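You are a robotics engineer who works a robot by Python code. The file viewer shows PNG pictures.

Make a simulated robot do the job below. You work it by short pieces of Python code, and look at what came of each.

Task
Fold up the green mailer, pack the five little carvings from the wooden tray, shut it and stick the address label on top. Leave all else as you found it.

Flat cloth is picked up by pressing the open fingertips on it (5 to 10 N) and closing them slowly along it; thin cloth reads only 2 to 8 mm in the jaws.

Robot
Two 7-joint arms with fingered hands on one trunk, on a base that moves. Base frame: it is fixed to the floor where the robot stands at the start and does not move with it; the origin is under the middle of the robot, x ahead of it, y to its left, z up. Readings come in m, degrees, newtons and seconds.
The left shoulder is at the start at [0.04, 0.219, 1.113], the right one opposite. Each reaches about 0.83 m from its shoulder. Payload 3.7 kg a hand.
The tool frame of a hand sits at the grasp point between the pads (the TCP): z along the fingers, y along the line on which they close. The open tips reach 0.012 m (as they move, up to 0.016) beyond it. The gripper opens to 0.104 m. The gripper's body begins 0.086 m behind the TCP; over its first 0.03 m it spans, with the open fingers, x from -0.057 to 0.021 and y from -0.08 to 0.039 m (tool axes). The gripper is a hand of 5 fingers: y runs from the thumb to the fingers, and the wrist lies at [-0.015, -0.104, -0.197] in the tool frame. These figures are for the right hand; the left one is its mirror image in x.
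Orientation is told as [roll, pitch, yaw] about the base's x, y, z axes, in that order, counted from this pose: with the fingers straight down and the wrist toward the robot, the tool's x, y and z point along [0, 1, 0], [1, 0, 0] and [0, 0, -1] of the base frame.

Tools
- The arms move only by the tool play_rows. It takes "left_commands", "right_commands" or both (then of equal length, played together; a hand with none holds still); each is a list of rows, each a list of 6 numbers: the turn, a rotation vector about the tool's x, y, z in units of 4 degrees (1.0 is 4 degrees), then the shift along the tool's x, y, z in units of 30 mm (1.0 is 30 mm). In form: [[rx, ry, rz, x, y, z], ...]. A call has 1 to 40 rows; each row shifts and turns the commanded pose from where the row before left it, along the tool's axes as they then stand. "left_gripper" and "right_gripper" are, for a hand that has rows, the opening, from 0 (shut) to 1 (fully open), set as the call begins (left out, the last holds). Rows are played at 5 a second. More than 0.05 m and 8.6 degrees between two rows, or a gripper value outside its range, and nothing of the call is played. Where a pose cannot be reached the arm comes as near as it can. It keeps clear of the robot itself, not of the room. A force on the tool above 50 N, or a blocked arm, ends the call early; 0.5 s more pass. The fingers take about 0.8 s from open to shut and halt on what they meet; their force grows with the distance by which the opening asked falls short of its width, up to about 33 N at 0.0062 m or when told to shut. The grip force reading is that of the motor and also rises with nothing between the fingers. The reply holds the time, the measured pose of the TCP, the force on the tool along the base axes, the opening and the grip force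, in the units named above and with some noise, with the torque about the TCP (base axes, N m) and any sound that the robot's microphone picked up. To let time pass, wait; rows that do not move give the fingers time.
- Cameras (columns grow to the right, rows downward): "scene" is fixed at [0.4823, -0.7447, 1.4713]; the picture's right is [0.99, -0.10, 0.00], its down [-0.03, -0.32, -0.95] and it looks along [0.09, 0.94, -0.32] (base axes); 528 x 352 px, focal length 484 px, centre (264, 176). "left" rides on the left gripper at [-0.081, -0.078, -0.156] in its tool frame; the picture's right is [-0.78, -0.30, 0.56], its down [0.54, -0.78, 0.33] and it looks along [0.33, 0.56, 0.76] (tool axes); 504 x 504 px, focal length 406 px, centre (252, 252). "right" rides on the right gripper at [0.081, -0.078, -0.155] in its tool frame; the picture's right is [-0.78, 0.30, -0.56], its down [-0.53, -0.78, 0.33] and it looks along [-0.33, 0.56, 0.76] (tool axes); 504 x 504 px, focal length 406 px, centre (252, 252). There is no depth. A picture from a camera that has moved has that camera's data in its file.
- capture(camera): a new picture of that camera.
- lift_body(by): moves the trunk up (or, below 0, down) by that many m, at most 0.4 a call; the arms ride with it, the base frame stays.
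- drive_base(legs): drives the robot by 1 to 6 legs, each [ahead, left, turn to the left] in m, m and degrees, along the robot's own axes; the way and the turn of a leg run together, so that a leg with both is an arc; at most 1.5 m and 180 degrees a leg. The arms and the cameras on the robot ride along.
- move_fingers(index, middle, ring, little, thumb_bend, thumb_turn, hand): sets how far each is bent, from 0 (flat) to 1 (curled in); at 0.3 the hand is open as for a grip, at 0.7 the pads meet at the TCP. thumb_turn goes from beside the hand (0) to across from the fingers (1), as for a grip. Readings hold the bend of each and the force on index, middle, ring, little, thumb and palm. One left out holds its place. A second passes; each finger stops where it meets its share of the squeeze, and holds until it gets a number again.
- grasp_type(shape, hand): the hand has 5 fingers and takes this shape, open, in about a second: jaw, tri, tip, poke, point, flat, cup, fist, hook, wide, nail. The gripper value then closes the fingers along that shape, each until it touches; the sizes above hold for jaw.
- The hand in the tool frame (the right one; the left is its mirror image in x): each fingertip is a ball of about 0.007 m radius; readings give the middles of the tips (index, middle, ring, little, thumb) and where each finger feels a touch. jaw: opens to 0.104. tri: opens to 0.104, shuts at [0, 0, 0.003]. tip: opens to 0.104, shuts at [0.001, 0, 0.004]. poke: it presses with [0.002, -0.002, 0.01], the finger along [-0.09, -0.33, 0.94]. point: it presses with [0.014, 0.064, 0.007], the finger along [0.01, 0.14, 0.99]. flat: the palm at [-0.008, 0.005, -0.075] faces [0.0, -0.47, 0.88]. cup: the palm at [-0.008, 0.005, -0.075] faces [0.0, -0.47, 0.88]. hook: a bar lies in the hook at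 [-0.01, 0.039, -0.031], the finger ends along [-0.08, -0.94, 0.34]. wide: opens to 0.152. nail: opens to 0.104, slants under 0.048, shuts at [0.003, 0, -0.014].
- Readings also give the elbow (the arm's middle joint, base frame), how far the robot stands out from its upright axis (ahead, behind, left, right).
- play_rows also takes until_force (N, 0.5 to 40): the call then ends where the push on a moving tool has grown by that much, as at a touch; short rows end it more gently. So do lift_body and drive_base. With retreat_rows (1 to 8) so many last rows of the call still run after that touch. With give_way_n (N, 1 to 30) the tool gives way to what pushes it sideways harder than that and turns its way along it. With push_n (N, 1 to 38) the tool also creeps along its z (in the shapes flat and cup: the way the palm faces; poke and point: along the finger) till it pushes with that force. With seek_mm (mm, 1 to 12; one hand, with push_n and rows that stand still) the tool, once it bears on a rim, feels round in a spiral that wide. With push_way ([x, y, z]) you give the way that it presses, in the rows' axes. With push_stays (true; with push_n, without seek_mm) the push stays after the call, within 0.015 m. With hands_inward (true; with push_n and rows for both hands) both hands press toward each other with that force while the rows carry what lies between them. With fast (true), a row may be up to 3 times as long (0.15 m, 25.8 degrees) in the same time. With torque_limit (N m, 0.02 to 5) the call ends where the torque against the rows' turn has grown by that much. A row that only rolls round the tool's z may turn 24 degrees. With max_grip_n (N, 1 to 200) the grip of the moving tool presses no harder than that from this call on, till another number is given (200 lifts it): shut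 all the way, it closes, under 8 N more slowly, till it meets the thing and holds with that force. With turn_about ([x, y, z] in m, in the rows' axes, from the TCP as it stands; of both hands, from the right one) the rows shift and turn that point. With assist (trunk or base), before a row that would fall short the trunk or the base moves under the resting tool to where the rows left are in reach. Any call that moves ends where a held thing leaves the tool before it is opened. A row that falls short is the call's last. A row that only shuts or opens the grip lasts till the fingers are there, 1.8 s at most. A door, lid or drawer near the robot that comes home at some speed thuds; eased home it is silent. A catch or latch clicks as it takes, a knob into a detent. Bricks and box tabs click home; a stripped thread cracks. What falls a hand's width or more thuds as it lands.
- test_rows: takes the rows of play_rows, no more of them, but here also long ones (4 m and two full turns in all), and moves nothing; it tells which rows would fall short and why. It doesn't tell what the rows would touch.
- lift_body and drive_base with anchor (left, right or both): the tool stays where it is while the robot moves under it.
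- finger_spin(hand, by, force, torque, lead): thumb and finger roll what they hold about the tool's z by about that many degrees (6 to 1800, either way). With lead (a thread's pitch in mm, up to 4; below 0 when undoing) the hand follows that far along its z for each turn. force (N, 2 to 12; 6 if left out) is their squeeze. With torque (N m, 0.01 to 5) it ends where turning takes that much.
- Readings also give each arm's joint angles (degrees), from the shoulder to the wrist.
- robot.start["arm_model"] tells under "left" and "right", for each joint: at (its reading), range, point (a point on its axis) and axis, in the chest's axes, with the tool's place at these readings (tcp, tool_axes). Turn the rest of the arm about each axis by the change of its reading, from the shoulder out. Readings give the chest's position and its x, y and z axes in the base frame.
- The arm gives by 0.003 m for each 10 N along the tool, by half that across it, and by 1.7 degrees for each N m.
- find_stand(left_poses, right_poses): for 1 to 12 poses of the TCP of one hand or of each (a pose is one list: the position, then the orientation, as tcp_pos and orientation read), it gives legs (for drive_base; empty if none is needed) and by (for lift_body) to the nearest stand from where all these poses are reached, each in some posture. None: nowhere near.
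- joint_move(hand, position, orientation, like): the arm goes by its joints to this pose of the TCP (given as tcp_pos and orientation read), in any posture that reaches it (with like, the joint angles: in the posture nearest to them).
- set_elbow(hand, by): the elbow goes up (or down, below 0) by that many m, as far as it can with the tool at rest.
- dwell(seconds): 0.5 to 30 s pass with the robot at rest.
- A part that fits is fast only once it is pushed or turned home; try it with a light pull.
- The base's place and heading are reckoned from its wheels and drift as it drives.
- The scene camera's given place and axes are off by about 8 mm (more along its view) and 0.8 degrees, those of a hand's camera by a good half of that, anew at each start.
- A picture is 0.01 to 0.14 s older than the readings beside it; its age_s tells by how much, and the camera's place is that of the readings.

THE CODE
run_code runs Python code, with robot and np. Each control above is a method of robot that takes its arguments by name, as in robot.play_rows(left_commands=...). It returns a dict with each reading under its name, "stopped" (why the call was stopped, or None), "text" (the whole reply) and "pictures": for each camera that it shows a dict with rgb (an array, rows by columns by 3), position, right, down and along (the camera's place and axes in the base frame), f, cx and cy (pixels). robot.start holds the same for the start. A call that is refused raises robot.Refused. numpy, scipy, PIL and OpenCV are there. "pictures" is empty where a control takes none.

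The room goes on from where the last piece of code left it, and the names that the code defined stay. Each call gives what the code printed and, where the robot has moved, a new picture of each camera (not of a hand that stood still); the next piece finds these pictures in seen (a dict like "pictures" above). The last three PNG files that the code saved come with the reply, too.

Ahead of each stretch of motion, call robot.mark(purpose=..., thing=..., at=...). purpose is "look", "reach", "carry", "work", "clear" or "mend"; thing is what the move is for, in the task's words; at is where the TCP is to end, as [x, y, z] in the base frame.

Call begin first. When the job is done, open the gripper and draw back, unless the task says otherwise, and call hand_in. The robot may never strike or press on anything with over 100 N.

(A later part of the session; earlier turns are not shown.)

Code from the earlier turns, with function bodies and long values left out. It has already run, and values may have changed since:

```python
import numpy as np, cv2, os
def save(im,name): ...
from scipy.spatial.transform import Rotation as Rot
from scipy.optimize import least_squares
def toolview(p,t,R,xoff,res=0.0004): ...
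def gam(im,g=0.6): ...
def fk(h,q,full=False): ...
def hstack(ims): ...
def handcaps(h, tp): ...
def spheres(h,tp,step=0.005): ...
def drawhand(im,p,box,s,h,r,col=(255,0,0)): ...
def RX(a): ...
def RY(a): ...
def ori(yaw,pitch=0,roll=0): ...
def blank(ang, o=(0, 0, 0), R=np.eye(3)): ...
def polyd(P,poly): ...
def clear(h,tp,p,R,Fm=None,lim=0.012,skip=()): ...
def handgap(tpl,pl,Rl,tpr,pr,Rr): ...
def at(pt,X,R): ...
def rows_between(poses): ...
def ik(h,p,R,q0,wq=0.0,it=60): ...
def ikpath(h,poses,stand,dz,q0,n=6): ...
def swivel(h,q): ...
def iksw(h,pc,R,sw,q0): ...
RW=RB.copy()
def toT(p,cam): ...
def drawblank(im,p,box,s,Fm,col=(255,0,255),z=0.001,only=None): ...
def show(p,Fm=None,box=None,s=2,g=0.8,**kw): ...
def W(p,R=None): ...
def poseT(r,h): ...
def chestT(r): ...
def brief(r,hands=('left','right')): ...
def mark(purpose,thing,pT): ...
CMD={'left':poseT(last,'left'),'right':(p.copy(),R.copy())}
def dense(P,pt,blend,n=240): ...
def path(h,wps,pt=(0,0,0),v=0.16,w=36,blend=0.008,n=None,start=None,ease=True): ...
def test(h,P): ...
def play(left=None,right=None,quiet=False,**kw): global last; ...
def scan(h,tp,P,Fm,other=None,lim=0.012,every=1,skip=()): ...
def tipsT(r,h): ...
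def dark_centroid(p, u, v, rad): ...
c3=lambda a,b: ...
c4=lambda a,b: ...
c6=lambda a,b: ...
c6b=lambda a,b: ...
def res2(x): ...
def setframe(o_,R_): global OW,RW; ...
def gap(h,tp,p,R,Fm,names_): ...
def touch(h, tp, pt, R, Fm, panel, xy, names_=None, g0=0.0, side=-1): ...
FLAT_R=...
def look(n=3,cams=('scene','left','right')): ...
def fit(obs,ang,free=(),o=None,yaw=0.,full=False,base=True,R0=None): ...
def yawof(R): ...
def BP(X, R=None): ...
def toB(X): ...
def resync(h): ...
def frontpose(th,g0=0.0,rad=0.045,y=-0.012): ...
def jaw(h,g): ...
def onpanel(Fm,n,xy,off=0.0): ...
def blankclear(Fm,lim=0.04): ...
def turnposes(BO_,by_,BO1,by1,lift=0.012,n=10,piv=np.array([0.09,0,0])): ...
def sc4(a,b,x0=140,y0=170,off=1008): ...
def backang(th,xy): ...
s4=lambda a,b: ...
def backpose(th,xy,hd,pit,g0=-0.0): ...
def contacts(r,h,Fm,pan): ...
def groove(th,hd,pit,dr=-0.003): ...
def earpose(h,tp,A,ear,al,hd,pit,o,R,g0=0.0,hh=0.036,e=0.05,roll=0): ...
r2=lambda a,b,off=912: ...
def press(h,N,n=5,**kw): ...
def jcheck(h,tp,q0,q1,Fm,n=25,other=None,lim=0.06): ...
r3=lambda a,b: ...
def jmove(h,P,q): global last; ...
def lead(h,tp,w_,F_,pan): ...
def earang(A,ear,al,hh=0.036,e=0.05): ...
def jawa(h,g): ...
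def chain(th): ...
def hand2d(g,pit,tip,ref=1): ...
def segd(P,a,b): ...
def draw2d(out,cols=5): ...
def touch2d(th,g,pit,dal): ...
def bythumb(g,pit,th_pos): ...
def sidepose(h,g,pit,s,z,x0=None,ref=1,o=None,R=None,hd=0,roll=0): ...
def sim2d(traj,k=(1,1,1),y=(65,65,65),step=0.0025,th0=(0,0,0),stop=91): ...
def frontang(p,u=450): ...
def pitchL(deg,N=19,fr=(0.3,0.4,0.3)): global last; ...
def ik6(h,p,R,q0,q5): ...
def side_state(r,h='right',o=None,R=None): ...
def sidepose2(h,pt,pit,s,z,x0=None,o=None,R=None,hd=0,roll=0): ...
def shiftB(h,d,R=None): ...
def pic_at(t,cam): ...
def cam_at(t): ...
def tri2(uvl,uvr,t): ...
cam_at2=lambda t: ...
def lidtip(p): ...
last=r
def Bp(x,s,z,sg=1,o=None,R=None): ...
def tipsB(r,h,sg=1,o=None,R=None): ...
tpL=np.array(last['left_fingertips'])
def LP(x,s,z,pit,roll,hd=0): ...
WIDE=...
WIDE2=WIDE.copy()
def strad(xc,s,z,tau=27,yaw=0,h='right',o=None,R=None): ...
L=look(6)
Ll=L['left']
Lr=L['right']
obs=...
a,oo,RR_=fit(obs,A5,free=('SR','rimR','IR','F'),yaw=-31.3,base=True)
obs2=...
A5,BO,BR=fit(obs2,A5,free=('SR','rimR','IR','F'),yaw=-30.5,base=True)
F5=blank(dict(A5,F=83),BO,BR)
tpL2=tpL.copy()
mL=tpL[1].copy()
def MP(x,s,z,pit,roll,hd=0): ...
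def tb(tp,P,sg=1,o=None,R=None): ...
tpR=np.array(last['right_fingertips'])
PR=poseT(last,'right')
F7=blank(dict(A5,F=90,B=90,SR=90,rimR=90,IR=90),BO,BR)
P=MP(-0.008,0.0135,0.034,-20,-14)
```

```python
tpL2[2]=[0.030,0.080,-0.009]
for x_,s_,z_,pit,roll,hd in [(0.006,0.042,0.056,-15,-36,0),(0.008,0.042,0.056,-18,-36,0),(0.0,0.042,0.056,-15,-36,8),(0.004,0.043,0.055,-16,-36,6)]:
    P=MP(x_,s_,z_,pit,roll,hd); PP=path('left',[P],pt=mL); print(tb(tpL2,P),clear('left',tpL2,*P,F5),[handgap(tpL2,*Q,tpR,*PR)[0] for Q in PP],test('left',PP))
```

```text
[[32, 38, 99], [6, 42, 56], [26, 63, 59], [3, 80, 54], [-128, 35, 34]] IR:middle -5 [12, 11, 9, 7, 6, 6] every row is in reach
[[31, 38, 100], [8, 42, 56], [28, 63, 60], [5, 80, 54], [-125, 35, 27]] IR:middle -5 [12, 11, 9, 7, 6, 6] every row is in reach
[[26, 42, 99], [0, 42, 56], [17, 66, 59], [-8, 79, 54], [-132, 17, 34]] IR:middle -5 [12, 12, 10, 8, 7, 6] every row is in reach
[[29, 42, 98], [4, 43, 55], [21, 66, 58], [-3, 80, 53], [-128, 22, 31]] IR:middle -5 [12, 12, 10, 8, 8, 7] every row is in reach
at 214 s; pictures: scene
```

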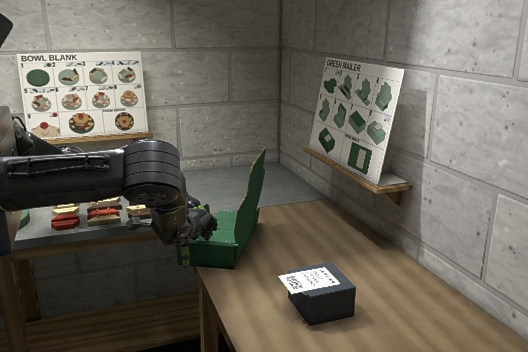

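```python
Pend=MP(0.006,0.041,0.057,-15,-36)
mark('mend','green mailer: inner wall of the right side',Pend[0])
r=robot.move_fingers(index=0.0,ring=0.15,thumb_bend=0.1,hand='left'); last=r; print(r['stopped'],r['left_fingertips'],r['left_bend'])
if not r['stopped']:
    PL=path('left',[MP(0.004,0.044,0.068,-14,-34),Pend],pt=mL,v=0.06,blend=0.004)
    r=play(left=PL); print(tipsB(r,'left'),r['left_fingertips']); side_state(r)
```

```text
None [[-0.0096, 0.0763, -0.0075], [0.011, 0.059, 0.004], [0.03, 0.0807, -0.0088], [0.0426, 0.0567, -0.0191], [0.0018, -0.0748, -0.0048]] [0.15, 0.3, 0.15, 0.31, 0.06, 0.98]
t 217.1 stopped: None
  left T [-0.1088 -0.0291  0.0494] [-36.1 -14.5 -30.2] F [0.7 1.3 1. ] w 0.157 gf 0.9 ff [0.1, 1.3, 0.0, 0.0, 0.1, 0.0] q [30, 46, -41, 98, 93, -41, -7] elb [-0.42  0.3   0.17]
  > left_touch: [-, [0.0147, 0.0624, 0.0108], -, -, -]
  > right_touch: [[0.0091, 0.005, 0.0025], -, [-0.0312, 0.0028, -0.0003], -, -]
  > left joints allow a turn about the tool's z of: [150.0, -180.0]
  off plan left [0.2 0.2 0. ] 0.7
[[  32.    38.7   99.1]
 [   5.4   40.1   54.8]
 [  26.4   63.2   59.4]
 [   2.8   79.3   54.3]
 [-127.3   36.9   33.4]] [[-0.0117, 0.0959, -0.0243], [0.011, 0.059, 0.004], [0.03, 0.0807, -0.0088], [0.0426, 0.0567, -0.0191], [0.0018, -0.0748, -0.0048]]
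   tips s,z [[9, 73], [26, 76], [4, 78], [25, 96], [-69, 38]] F blank [-0.9  2.1  3.9]
at 217 s; pictures: scene, left
```

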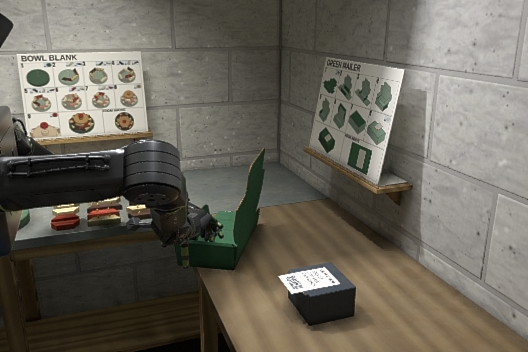

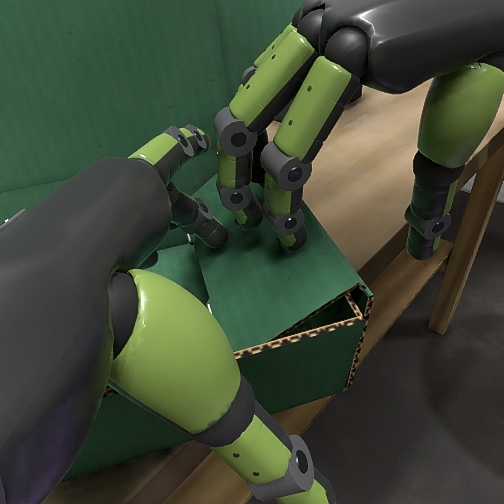

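```python
tpL2=np.array(last['left_fingertips']); tpR=np.array(last['right_fingertips']); cp,cR=chestT(last)
pR,RR_=CMD['right']
wr=[(pR+BR@[0,-0.003,0.02],RR_),(pR+BR@[0.0,-0.05,0.05],RR_),(pR+BR@[-0.01,-0.11,0.075],RR_)]
PRr=path('right',wr,v=0.14)
print(test('right',PRr)); scan('right',tpR,PRr,F5,other=(tpL2,CMD['left']),lim=0.01)
qn=np.array(last['right_joint angles'])
def ikn(h,P,q0):
    def f(q):
        X,T_=fk(h,q); return np.r_[(X-cR.T@(P[0]-cp))*100,Rot.from_matrix(cR.T@P[1]@T_.T).as_rotvec()*30,(q-q0)*1e-3]
    return least_squares(f,q0).x
q0=ikn('right',wr[-1],qn); print(np.round(q0))
for s_,z_ in [(-0.07,0.085),(-0.09,0.10)]:
    Ppre=strad(0.004,s_,z_,27)
    for sw in (25,35):
        q1,_,mg=iksw('right',cR.T@(Ppre[0]-cp),cR.T@Ppre[1],sw,np.array([26,12,-60,97,-25,-53,131.]))
        print(s_,z_,sw,np.round(q1),round(mg),clear('right',WIDE2,*Ppre,F5,0.04),jcheck('right',WIDE2,q0,q1,F5,other=(tpL2,CMD['left']),lim=0.1))
print(np.round([ (cp+cR@fk('right',q0+(q1-q0)*s)[0]-BO)@BR for s in np.linspace(0,1,9)],3))
```

```text
every row is in reach
   row 0 eFR:index 3 SR:ring 7 rimR:ring 1 IR:index -2 (3, 'index', 'little')
   row 1 eFR:index 8 rimR:index 5 IR:index 4 (5, 'index', 'little')
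   row 2  (15, 'index', 'little')
[ 115.   38. -141.  127.  147.   24.  -50.]
-0.07 0.085 25 [ 10.  18. -41. 118. -13. -52. 108.] 26 DR:index 27 (-24, 'hand cammiddle', np.float64(0.67))
-0.07 0.085 35 [ 16.  24. -49. 118. -15. -54. 119.] 26 DR:index 27 (5, 'hand camindex', np.float64(0.67))
-0.09 0.1 25 [  8.  19. -38. 123. -10. -54. 105.] 21 DR:index 39 (-14, 'hand camring', np.float64(0.67))
-0.09 0.1 35 [ 14.  26. -45. 123. -12. -56. 116.] 21 DR:index 39 (3, 'hand camindex', np.float64(0.67))
[[-0.034 -0.226  0.146]
 [-0.137 -0.207  0.143]
 [-0.211 -0.208  0.145]
 [-0.253 -0.207  0.145]
 [-0.263 -0.193  0.143]
 [-0.242 -0.166  0.14 ]
 [-0.186 -0.143  0.134]
 [-0.098 -0.145  0.12 ]
 [ 0.004 -0.195  0.095]]
at 217 s; pictures: scene
```

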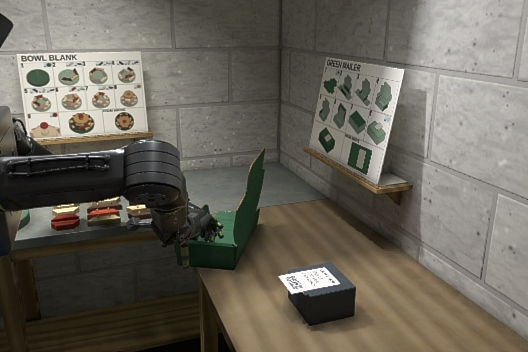

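```python
def flipq(q):
    q=np.array(q,float).copy(); q[4]=(q[4]+360)%360-180; q[5]*=-1; q[6]=(q[6]+360)%360-180; return q
for ret in ([-0.0,-0.08,0.06],[0.0,-0.11,0.075]):
  Pret=(pR+BR@ret,RR_); q0=ikn('right',Pret,qn)
  for s_,z_,tau in [(-0.06,0.075,25),(-0.08,0.09,25)]:
    Ppre=strad(0.0,s_,z_,tau)
    for sw in (20,35):
        q1,_,mg=iksw('right',cR.T@(Ppre[0]-cp),cR.T@Ppre[1],sw,np.array([26,12,-60,97,-25,-53,131.])); q1=flipq(q1)
        print(ret,s_,z_,sw,np.round(q1),clear('right',WIDE2,*Ppre,F5,0.04),jcheck('right',WIDE2,q0,q1,F5,other=(tpL2,CMD['left']),lim=0.1))
print(np.round([ (cp+cR@fk('right',q0+(q1-q0)*s)[0]-BO)@BR for s in np.linspace(0,1,9)],3))
for tau in (22,25,28):
  for yw in (-8,0,8):
    P=strad(0,0.008,0.047,tau,yw); print(tau,yw,[np.round(flipq(iksw('right',cR.T@(P[0]-cp),cR.T@P[1],sw,np.array([26,12,-60,97,-25,-53,131.]))[0])[4:]) for sw in (10,25,40,60)])
```

```text
[-0.0, -0.08, 0.06] -0.06 0.075 20 [  7.  14. -39. 115. 164.  47. -73.] table:little 33 DR:index 23 (-0.0, 'DR:middle', np.float64(0.96))
[-0.0, -0.08, 0.06] -0.06 0.075 35 [ 17.  23. -51. 115. 161.  51. -57.] table:little 33 DR:index 23 (-0.0, 'DR:index', np.float64(0.96))
[-0.0, -0.08, 0.06] -0.08 0.09 20 [  5.  16. -36. 120. 167.  49. -77.] DR:index 34 (7.0, 'DR:index', np.float64(0.96))
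[-0.0, -0.08, 0.06] -0.08 0.09 35 [ 14.  25. -48. 120. 163.  53. -60.] DR:index 34 (3.0, 'DR:middle', np.float64(0.92))
[0.0, -0.11, 0.075] -0.06 0.075 20 [  7.  14. -39. 115. 164.  47. -73.] table:little 33 DR:index 23 (-2.0, 'DR:middle', np.float64(0.96))
[0.0, -0.11, 0.075] -0.06 0.075 35 [ 17.  23. -51. 115. 161.  51. -57.] table:little 33 DR:index 23 (-0.0, 'DR:index', np.float64(0.96))
[0.0, -0.11, 0.075] -0.08 0.09 20 [  5.  16. -36. 120. 167.  49. -77.] DR:index 34 (7.0, 'DR:index', np.float64(0.96))
[0.0, -0.11, 0.075] -0.08 0.09 35 [ 14.  25. -48. 120. 163.  53. -60.] DR:index 34 (4.0, 'DR:middle', np.float64(0.92))
[[-0.024 -0.226  0.146]
 [-0.067 -0.188  0.147]
 [-0.101 -0.157  0.156]
 [-0.12  -0.133  0.169]
 [-0.121 -0.118  0.181]
 [-0.104 -0.113  0.183]
 [-0.073 -0.121  0.17 ]
 [-0.035 -0.143  0.138]
 [ 0.    -0.185  0.086]]
22 -8 [array([142.,  45., -56.]), array([143.,  52., -44.]), array([146.,  59., -32.]), array([152.,  67., -17.])]
22 0 [array([156.,  37., -71.]), array([152.,  42., -54.]), array([151.,  48., -40.]), array([153.,  55., -22.])]
22 8 [array([176.,  32., -91.]), array([167.,  34., -70.]), array([161.,  37., -50.]), array([156.,  43., -28.])]
25 -8 [array([145.,  48., -61.]), array([146.,  55., -48.]), array([149.,  61., -37.]), array([155.,  68., -21.])]
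25 0 [array([158.,  41., -74.]), array([156.,  46., -59.]), array([155.,  51., -44.]), array([157.,  57., -26.])]
25 8 [array([175.,  36., -92.]), array([169.,  38., -73.]), array([165.,  41., -55.]), array([161.,  46., -33.])]
28 -8 [array([147.,  52., -64.]), array([149.,  58., -52.]), array([153.,  64., -40.]), array([159.,  70., -25.])]
28 0 [array([159.,  45., -77.]), array([158.,  49., -62.]), array([159.,  54., -48.]), array([161.,  59., -30.])]
28 8 [array([175.,  41., -94.]), array([171.,  42., -76.]), array([168.,  44., -59.]), array([165.,  48., -38.])]
at 217 s; pictures: none, as the robot has not moved
```

```python
for ret in ([0.0,-0.11,0.07],[0.0,-0.15,0.07]):
  Pret=(pR+BR@ret,RR_); q0=ikn('right',Pret,qn)
  for x_,s_,z_,tau,yw in [(-0.005,-0.10,0.075,24,-10),(-0.005,-0.12,0.08,24,-10)]:
    Ppre=strad(x_,s_,z_,tau,yw)
    for sw in (25,40):
        q1,_,mg=iksw('right',cR.T@(Ppre[0]-cp),cR.T@Ppre[1],sw,np.array([26,12,-60,97,-25,-53,131.])); q1=flipq(q1)
        print(ret,s_,z_,sw,np.round(q1),clear('right',WIDE2,*Ppre,F5,0.04),jcheck('right',WIDE,q0,q1,F5,lim=0.1),jcheck('right',WIDE,q0,q1,None,other=(tpL2,CMD['left']),lim=0.0))
  print(np.round(q0),test('right',path('right',[wr[0],Pret])))
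```

```text
[0.0, -0.11, 0.07] -0.1 0.075 25 [  6.  21. -46. 121. 148.  57. -54.] table:little 32 (29.0, 'DR:middle', np.float64(0.92)) (53, 'hand camindex', np.float64(0.38))
[0.0, -0.11, 0.07] -0.1 0.075 40 [ 17.  28. -59. 121. 149.  64. -41.] table:little 32 (31.0, 'DR:middle', np.float64(0.88)) (67, 'hand indexring', np.float64(0.75))
[0.0, -0.11, 0.07] -0.12 0.08 25 [  3.  23. -44. 124. 150.  56. -56.] table:little 38 (38.0, 'DR:middle', np.float64(0.92)) (51, 'hand camindex', np.float64(0.33))
[0.0, -0.11, 0.07] -0.12 0.08 40 [ 14.  31. -56. 124. 149.  63. -42.] table:little 38 (37.0, 'DR:middle', np.float64(0.88)) (78, 'hand indexring', np.float64(0.71))
[ 113.   40. -140.  125.  145.   22.  -49.] every row is in reach
[0.0, -0.15, 0.07] -0.1 0.075 25 [  6.  21. -46. 121. 148.  57. -54.] table:little 32 (29.0, 'DR:middle', np.float64(0.92)) (72, 'hand camindex', np.float64(0.38))
[0.0, -0.15, 0.07] -0.1 0.075 40 [ 17.  28. -59. 121. 149.  64. -41.] table:little 32 (31.0, 'DR:middle', np.float64(0.88)) (75, 'hand indexring', np.float64(0.75))
[0.0, -0.15, 0.07] -0.12 0.08 25 [  3.  23. -44. 124. 150.  56. -56.] table:little 38 (39.0, 'DR:middle', np.float64(0.92)) (71, 'hand camindex', np.float64(0.38))
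[0.0, -0.15, 0.07] -0.12 0.08 40 [ 14.  31. -56. 124. 149.  63. -42.] table:little 38 (38.0, 'DR:middle', np.float64(0.88)) (88, 'hand indexring', np.float64(0.71))
[ 115.   48. -142.  129.  141.   19.  -51.] every row is in reach
at 217 s; pictures: scene
```

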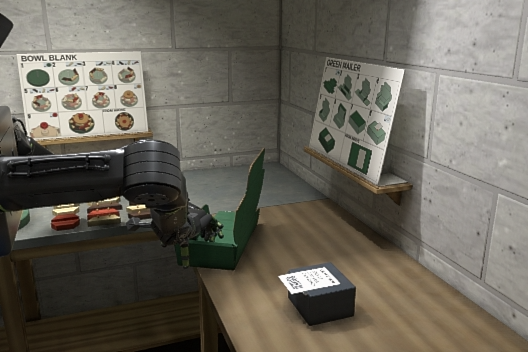

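```python
Pret=(pR+BR@[0,-0.11,0.07],RR_)
PL=path('left',[MP(0.006,0.038,0.046,-15,-35)],pt=mL,v=0.03)
PRr=path('right',[wr[0],Pret],v=0.14)
PRr=[PRr[0]]*(len(PL)-2)+PRr
mark('mend','green mailer: right side wall',Pret[0])
r=play(left=PL,right=PRr); print(tipsB(r,'left'),(RW.T@np.array(r['left_force']))@BR)
```

```text
t 220.1 stopped: None
  left T [-0.111  -0.0319  0.0383] [-35.1 -14.9 -30.4] F [-0.   1.   1.5] w 0.157 gf 1.2 ff [0.0, 1.6, 0.0, 0.0, 0.0, 0.0] q [29, 46, -42, 98, 92, -40, -7] elb [-0.42  0.3   0.17]
  right T [-0.1557 -0.1687  0.1389] [ -1.1 -28.1  58.6] F [ 0.2 -0.3 -0.1] w 0.0693 gf 0.1 ff [0.0, 0.1, 0.0, 0.0, 0.1, 0.1] q [114, 40, -140, 125, 144, 22, -48] elb [-0.31 -0.55  0.45]
  > left_touch: [-, [0.0065, 0.0626, 0.0106], -, -, -]
  > left joints allow a turn about the tool's z of: [150.0, -180.0]
  > right joints allow a turn about the tool's z of: [20.0, -210.0]
  off plan left [-0.4  0.2  0.1] 0.3
  off plan right [-1.  -2.  -1.1] 0.6
[[  31.2   34.4   88.7]
 [   5.5   36.7   44.6]
 [  25.9   59.6   49.4]
 [   2.3   75.7   44.3]
 [-127.6   33.6   21.9]] [-0.5707  0.8743  1.5   ]
at 220 s; pictures: scene, right, left
```

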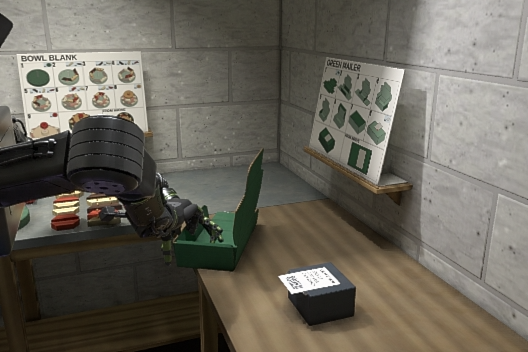

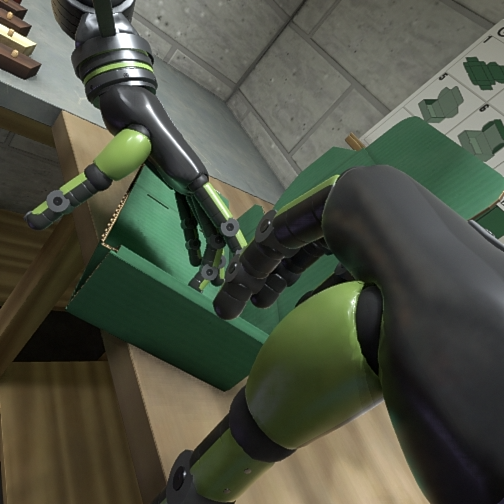

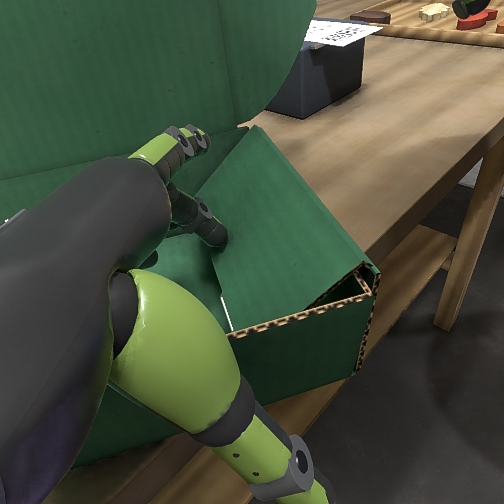

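```python
L=look(6); Ll=L['left']; Lr=L['right']
save(hstack([show(Ll,None,(320,240,400,385),7,0.6),show(Ll,None,(185,110,285,210),7,0.6),show(Lr,None,(55,225,145,335),7,0.6)]),'z1.png')
save(hstack([show(Lr,F5,(40,130,320,410),3,0.6),show(Ll,F5,(150,100,430,400),3,0.6)]),'z2.png'); print(lidtip(L['scene']))
```

```text
[261.4 154.6]
at 220 s; pictures: z1.png, z2.png
```

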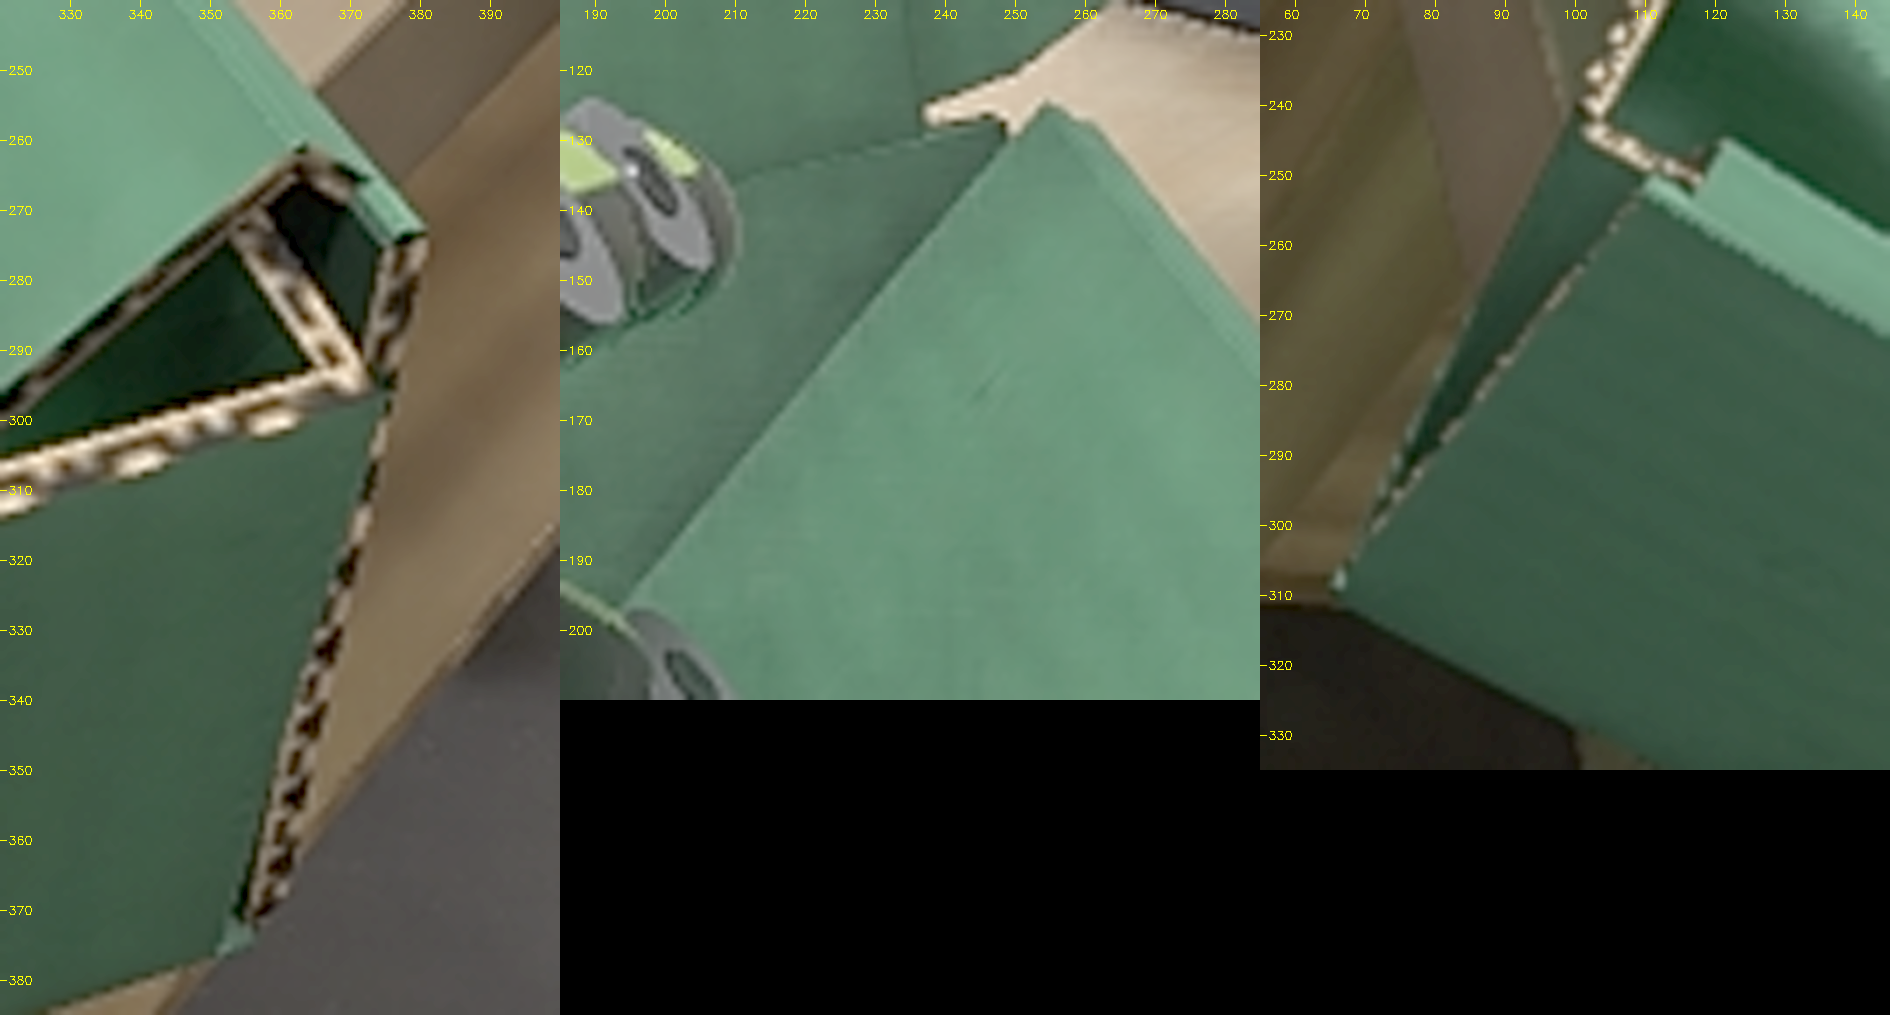

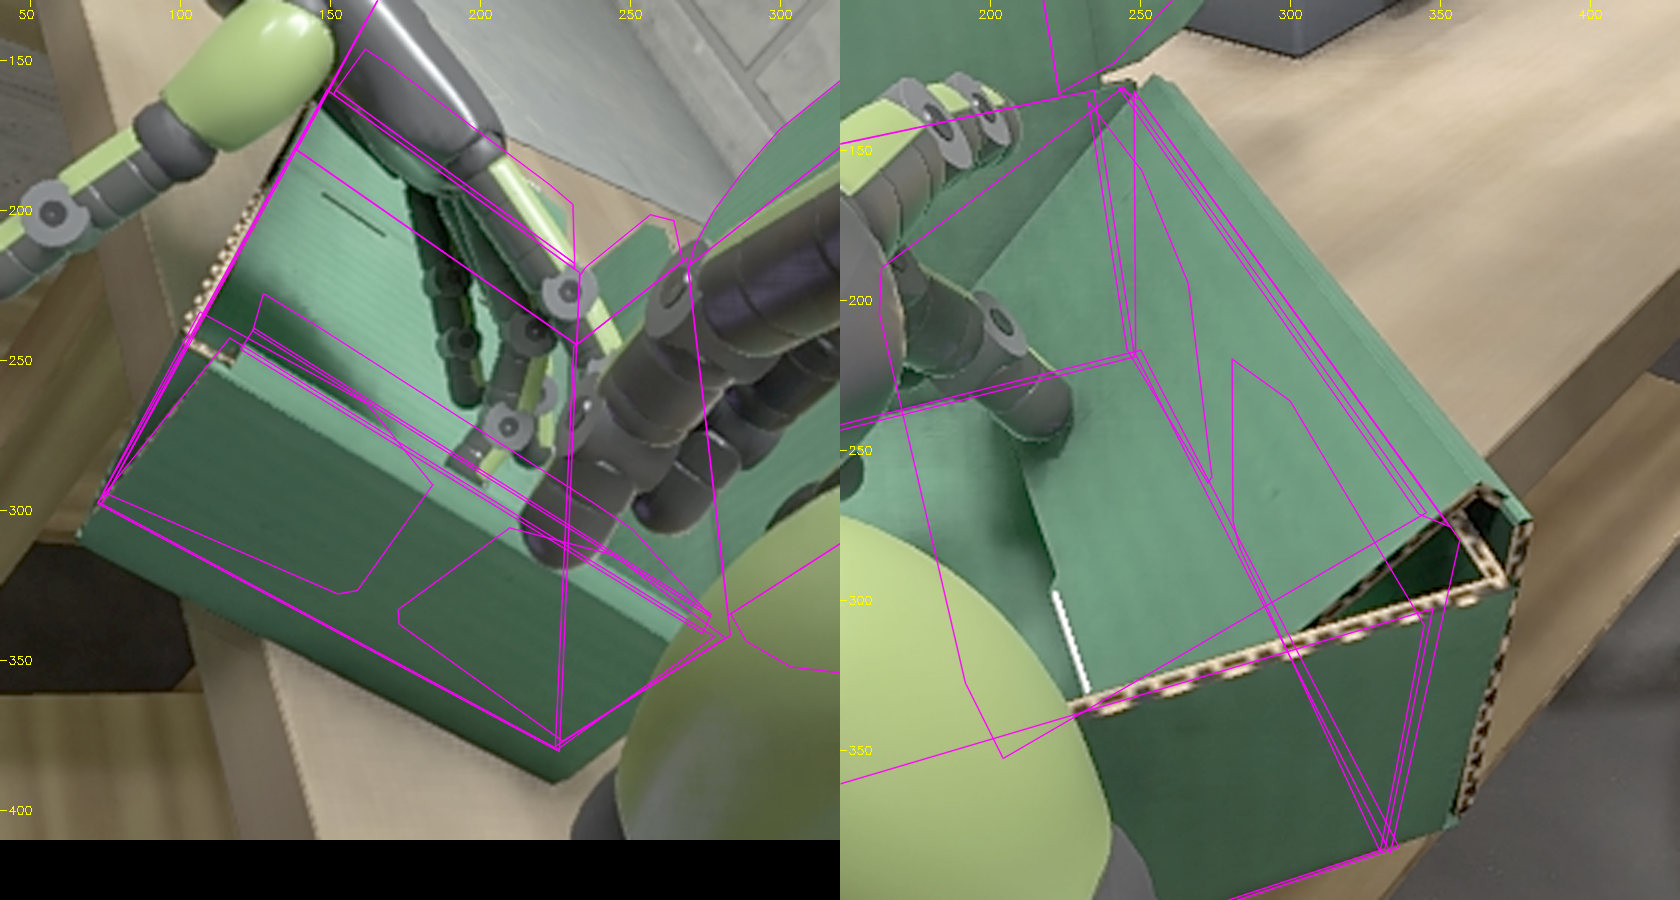

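```python
obs=[(Ll,'rimR',(-0.0725,-0.1875,0),(370.5,267)),(Ll,'rimR',(-0.0725,-0.1935,0),(363,263.3)),(Ll,'SR',(-0.076,-0.1875,0),(377.5,274)),(Ll,'SR',(-0.076,-0.117,0),(355,373.5)),
 (Ll,'F',(-0.144,-0.115,0),(370.5,294.5)),(Ll,'rimR',(0.0725,-0.1935,-0.001),(254.5,124.5)),(Ll,'B',(0.145,-0.1075,0.001),(236.5,128)),(Ll,'IR',(-0.028,-0.263,-0.001),(220.5,297)),
 (Lr,'SR',(-0.076,-0.117,-0.001),(66,311)),(Lr,'SR',(0.076,-0.117,-0.001),(224.5,391)),(Lr,'SR',(-0.076,-0.1875,-0.001),(109.5,252.5)),(Lr,'rimR',(-0.0725,-0.1935,-0.001),(121,244.7)),(Lr,'F',(-0.144,-0.1155,0),(102.5,241.5))]
A5,BO,BR=fit(obs,A5,free=('SR','rimR','IR','F','B'),yaw=-30.5,base=True); F5=blank(A5,BO,BR)
print(tipsB(last,'left'))
Rp,t=F5['IR']; print('tip in IR frame',(tipsT(last,'left')[1]-t)@Rp, 'contact',(poseT(last,'left')[0]+poseT(last,'left')[1]@[0.0065,0.0626,0.0106]-t)@Rp)
save(hstack([show(Lr,F5,(40,130,320,410),3,0.6),show(Ll,F5,(150,100,430,400),3,0.6)]),'z2.png')
```

```text
fit o [-0.0249  0.0064 -0.001 ] rpy [  0.    0.  -30.4] {'SR': 86.8, 'rimR': 52.2, 'IR': 81.1, 'F': 83.8, 'B': 79.0} res [ 2.1  0.3  0.1 -0.4 -0.3 -1.  -0.1  3.1  1.8  0.3  0.9 -0.9  0.  -0.  -0.9  1.9  1.1 -2.5  1.2  0.2  3.8 -1.8  2.3  0.4  1.7  0.9]
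[[  31.    44.9   88.7]
 [   5.2   47.2   44.6]
 [  25.7   70.1   49.4]
 [   2.2   86.3   44.3]
 [-127.9   44.6   21.9]]
tip in IR frame [ 0.0052 -0.2476 -0.0081] contact [ 0.0088 -0.2433 -0.0016]
at 220 s; pictures: z2.png
```

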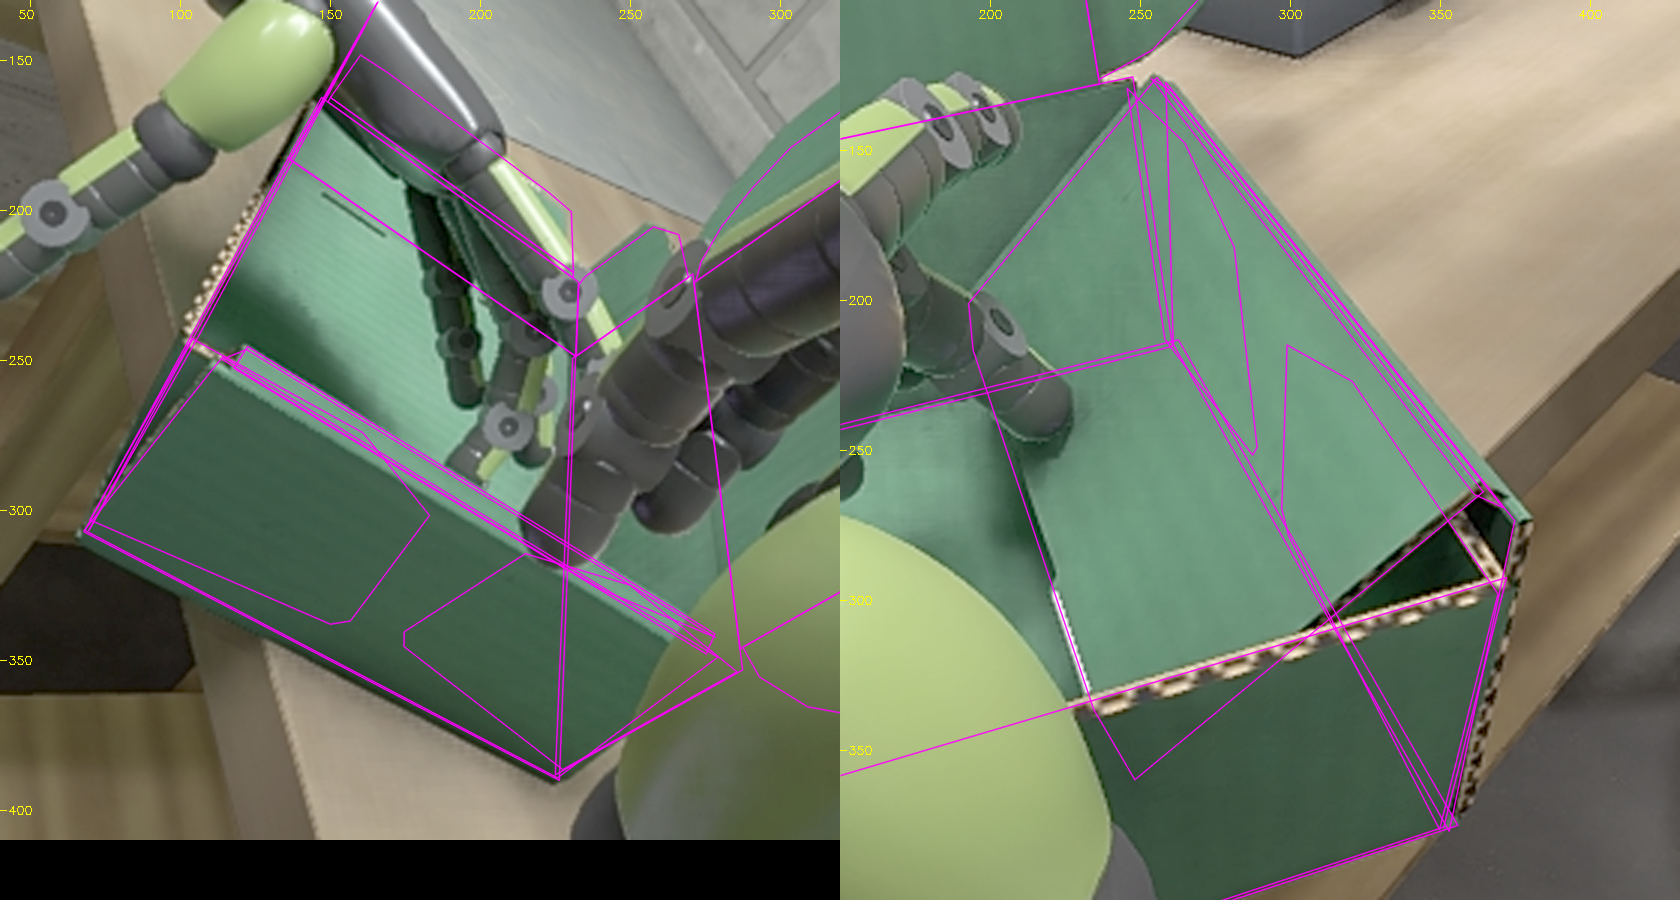

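```python
cp,cR=chestT(last); q0=np.array(last['right_joint angles'])
Ppre=strad(-0.003,-0.095,0.072,24,-8)
q1,_,mg=iksw('right',cR.T@(Ppre[0]-cp),cR.T@Ppre[1],35,np.array([26,12,-60,97,-25,-53,131.])); q1=flipq(q1)
print(np.round(q1),jcheck('right',WIDE,q0,q1,F5,lim=0.1),jcheck('right',WIDE,q0,q1,None,other=(tpL2,CMD['left']),lim=0.0))
mark('mend','green mailer: front and back wall',Ppre[0])
r=robot.grasp_type(shape='wide',hand='right'); last=r; print(r['stopped'],r['right_fingertips'],r['right_bend'] if 'right_bend' in r else '')
r=jmove('right',Ppre,q1); print(r['right_fingertips'])
r=robot.move_fingers(index=0.0,middle=0.0,ring=0.0,hand='right'); last=r; print(r['right_fingertips'],r['right_bend'])
```

```text
[ 11.  27. -52. 121. 150.  58. -47.] (30.0, 'DR:middle', np.float64(0.92)) (72, 'hand indexring', np.float64(0.79))
None [[0.0063, 0.0818, -0.0148], [-0.0105, 0.0808, -0.0115], [-0.0291, 0.076, -0.0125], [-0.0461, 0.0743, -0.033], [0.0, -0.0847, -0.0148]] [0.15, 0.17, 0.19, 0.04, 0.0, 1.0]
t 224.8 stopped: None
  left T [-0.1113 -0.0318  0.0379] [-35.3 -14.8 -30.4] F [ 0.3 -0.5  1.4] w 0.157 gf 0.3 ff [0.0, 1.1, 0.0, 0.0, 0.0, 0.1] q [29, 46, -42, 98, 92, -40, -8] elb [-0.42  0.3   0.16]
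  right T [-0.1271 -0.165   0.0667] [ 65.9   0.1 -38.3] F [ 0.2 -0.3  0.6] w 0.1513 gf 0.1 ff [0.0, 0.1, 0.0, 0.0, 0.0, 0.0] q [16, 30, -58, 121, 150, 60, -41] elb [-0.46 -0.5   0.09]
  > left_touch: [-, [0.0066, 0.0625, 0.0113], -, -, -]
  off [0.3 0.7 0. ]
[[0.0063, 0.0818, -0.0148], [-0.0104, 0.0832, -0.013], [-0.0279, 0.0831, -0.0166], [-0.0464, 0.0777, -0.0381], [0.0, -0.0847, -0.0148]]
[[0.0129, 0.0965, -0.0237], [-0.0109, 0.0939, -0.011], [-0.0333, 0.0961, -0.0218], [-0.0464, 0.0777, -0.0381], [0.0, -0.0847, -0.0148]] [0.0, 0.09, 0.02, 0.0, 0.0, 1.0]
at 226 s; pictures: scene, right
```

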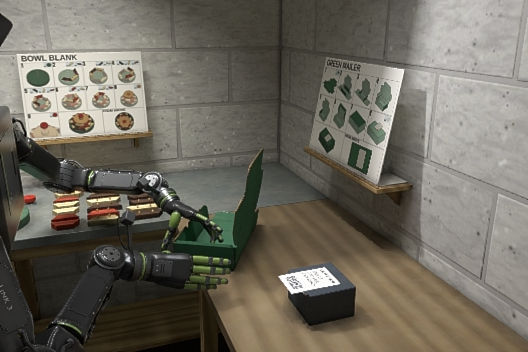

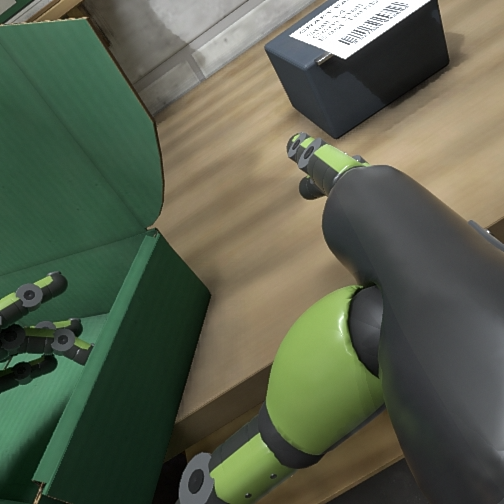

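```python
L=look(6); Ll=L['left']; Lr=L['right']
save(hstack([show(Lr,F5,(0,200,260,504),3,0.6),show(Lr,None,(130,210,220,310),7,0.6),show(Lr,None,(20,460,70,504),7,0.6)]),'z1.png')
save(show(L['scene'],F5,(150,140,290,310),6,0.7),'z2.png')
```

```text
at 226 s; pictures: z1.png, z2.png
```

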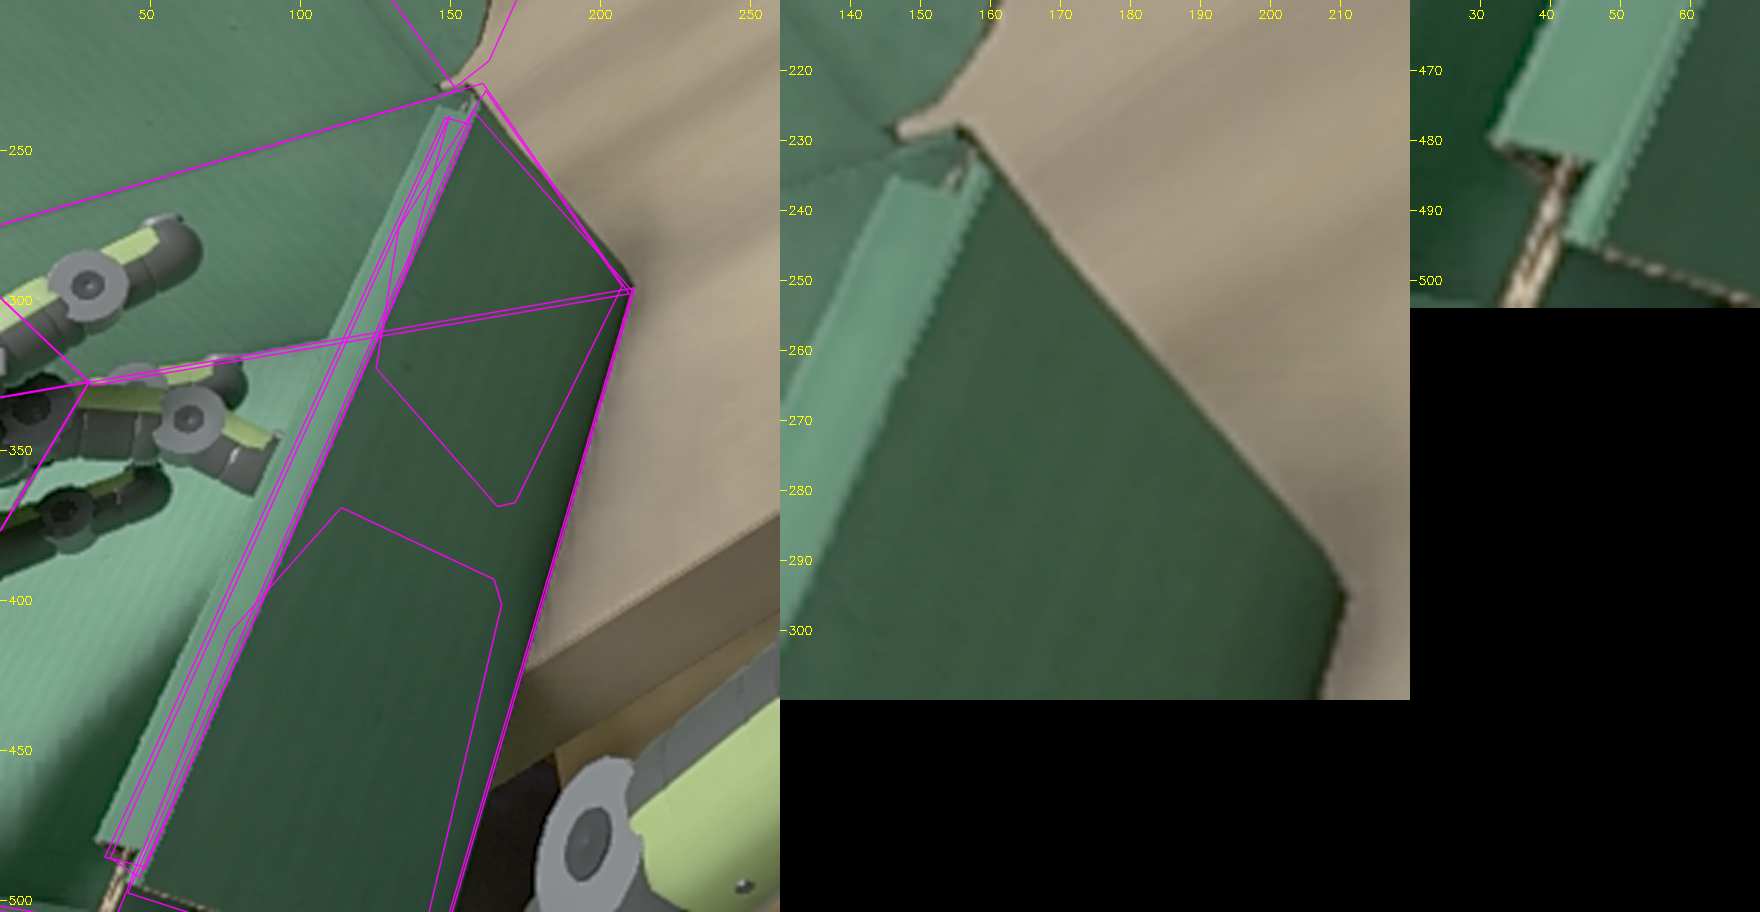

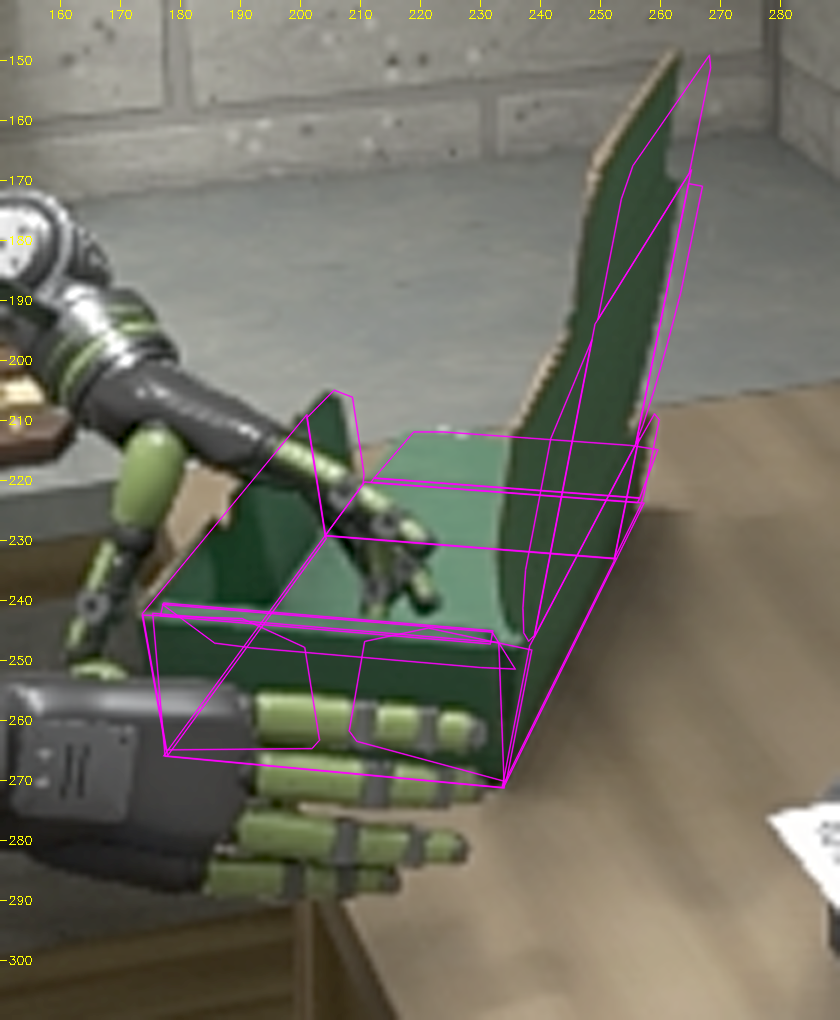

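```python
A5['B']=82.5; F5=blank(A5,BO,BR)
WIDE=np.array([[0.0063,0.0818,-0.0148],[-0.0104,0.0832,-0.013],[-0.0279,0.0831,-0.0166],[-0.0464,0.0777,-0.0381],[0,-0.0847,-0.0148]])
WIDE2=WIDE.copy(); WIDE2[:3]=[[0.0129,0.0965,-0.0237],[-0.0113,0.104,-0.0165],[-0.0326,0.097,-0.024]]
Ps=strad(-0.006,0.0085,0.0465,25,1)
PRr=path('right',[strad(-0.006,-0.035,0.051,25,0),Ps],v=0.09)
for P in PRr[-5:]: print(tb(WIDE2,P),clear('right',WIDE2,*P,F5,0.006))
print(test('right',PRr))
mark('mend','green mailer: front and back wall',Ps[0])
r=play(right=PRr); print(tipsB(r,'right'),tipsB(r,'left')[1],r['left_finger forces'])
```

```text
[[91, -51, 71], [98, -55, 46], [91, -70, 29], [71, -89, 23], [-90, -44, 55]] 
[[91, -31, 67], [98, -35, 42], [91, -51, 25], [72, -69, 19], [-91, -29, 51]] 
[[91, -13, 65], [98, -16, 40], [91, -32, 23], [72, -51, 17], [-91, -12, 49]] DR:index 4
[[91, 0, 63], [98, -4, 38], [91, -20, 22], [72, -39, 16], [-91, 0, 48]] F:thumb -1 B:index -2 lid:index 4 eFR:thumb -0 eBR:index -2 DR:index -1 SR:index -0 rimR:index 2
[[91, 6, 63], [98, 2, 38], [91, -14, 22], [72, -32, 15], [-91, 5, 47]] F:thumb -5 B:index -6 lid:index -0 eFR:thumb -4 eBR:index -5 DR:index -2 SR:index -4 rimR:index -2 IR:index 3
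every row is in reach
t 228.2 stopped: None
  right T [-0.0785 -0.0743  0.0415] [ 65.1  -0.  -29.5] F [-1.  -0.8  0.1] w 0.1693 gf 0.9 ff [0.0, 0.0, 0.0, 0.0, 1.2, 0.0] q [26, 18, -62, 102, 156, 50, -45] elb [-0.4  -0.44  0.09]
  > left_touch: [-, [0.0085, 0.0639, 0.0112], -, -, -]
  > right_touch: [-, -, -, -, [0.0015, -0.0707, -0.0166]]
  > right joints allow a turn about the tool's z of: [10.0, -260.0]
  off plan right [ 0.7 -0.4  0.5] 0.1
[[ 94.7   0.9  65.9]
 [101.7   0.3  39.6]
 [ 93.4 -13.3  21.2]
 [ 73.2 -32.5  15.5]
 [-89.8   5.5  47.8]] [ 4.6 49.2 44.9] [0.0, 1.7, 0.1, 0.0, 0.0, 0.1]
at 228 s; pictures: scene, right
```

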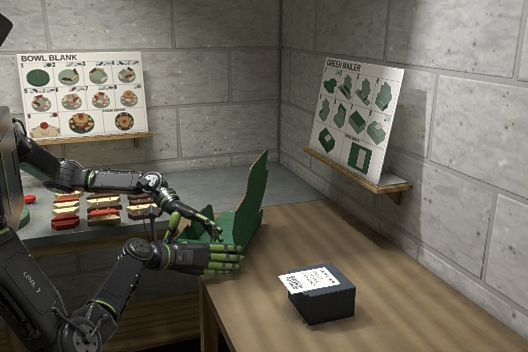

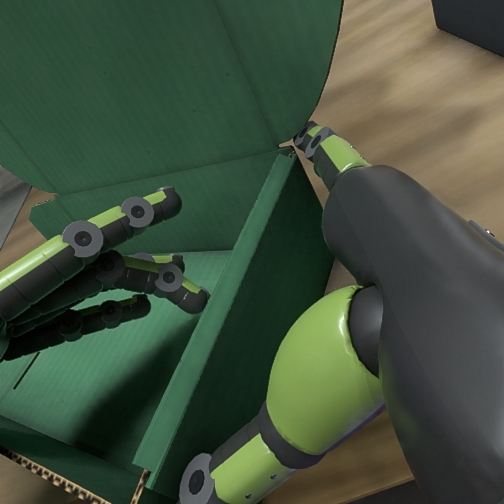

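```python
L=look(6); Ll=L['left']; Lr=L['right']
save(hstack([show(Lr,F5,(100,100,400,504),2,0.6),show(Lr,None,(260,105,360,205),7,0.6),show(Lr,None,(120,434,230,504),6,0.6)]),'z1.png')
save(hstack([show(Ll,F5,None,2,0.6),show(Ll,None,(300,220,430,400),5,0.6)]),'z2.png'); print(r['right_fingertips'],r['right_bend'])
```

```text
[[0.0132, 0.0997, -0.0294], [-0.0109, 0.1067, -0.0189], [-0.0333, 0.0982, -0.0234], [-0.0464, 0.0777, -0.0381], [0.0, -0.0847, -0.0148]] [0.0, 0.0, 0.0, 0.0, 0.0, 1.0]
at 228 s; pictures: z1.png, z2.png
```

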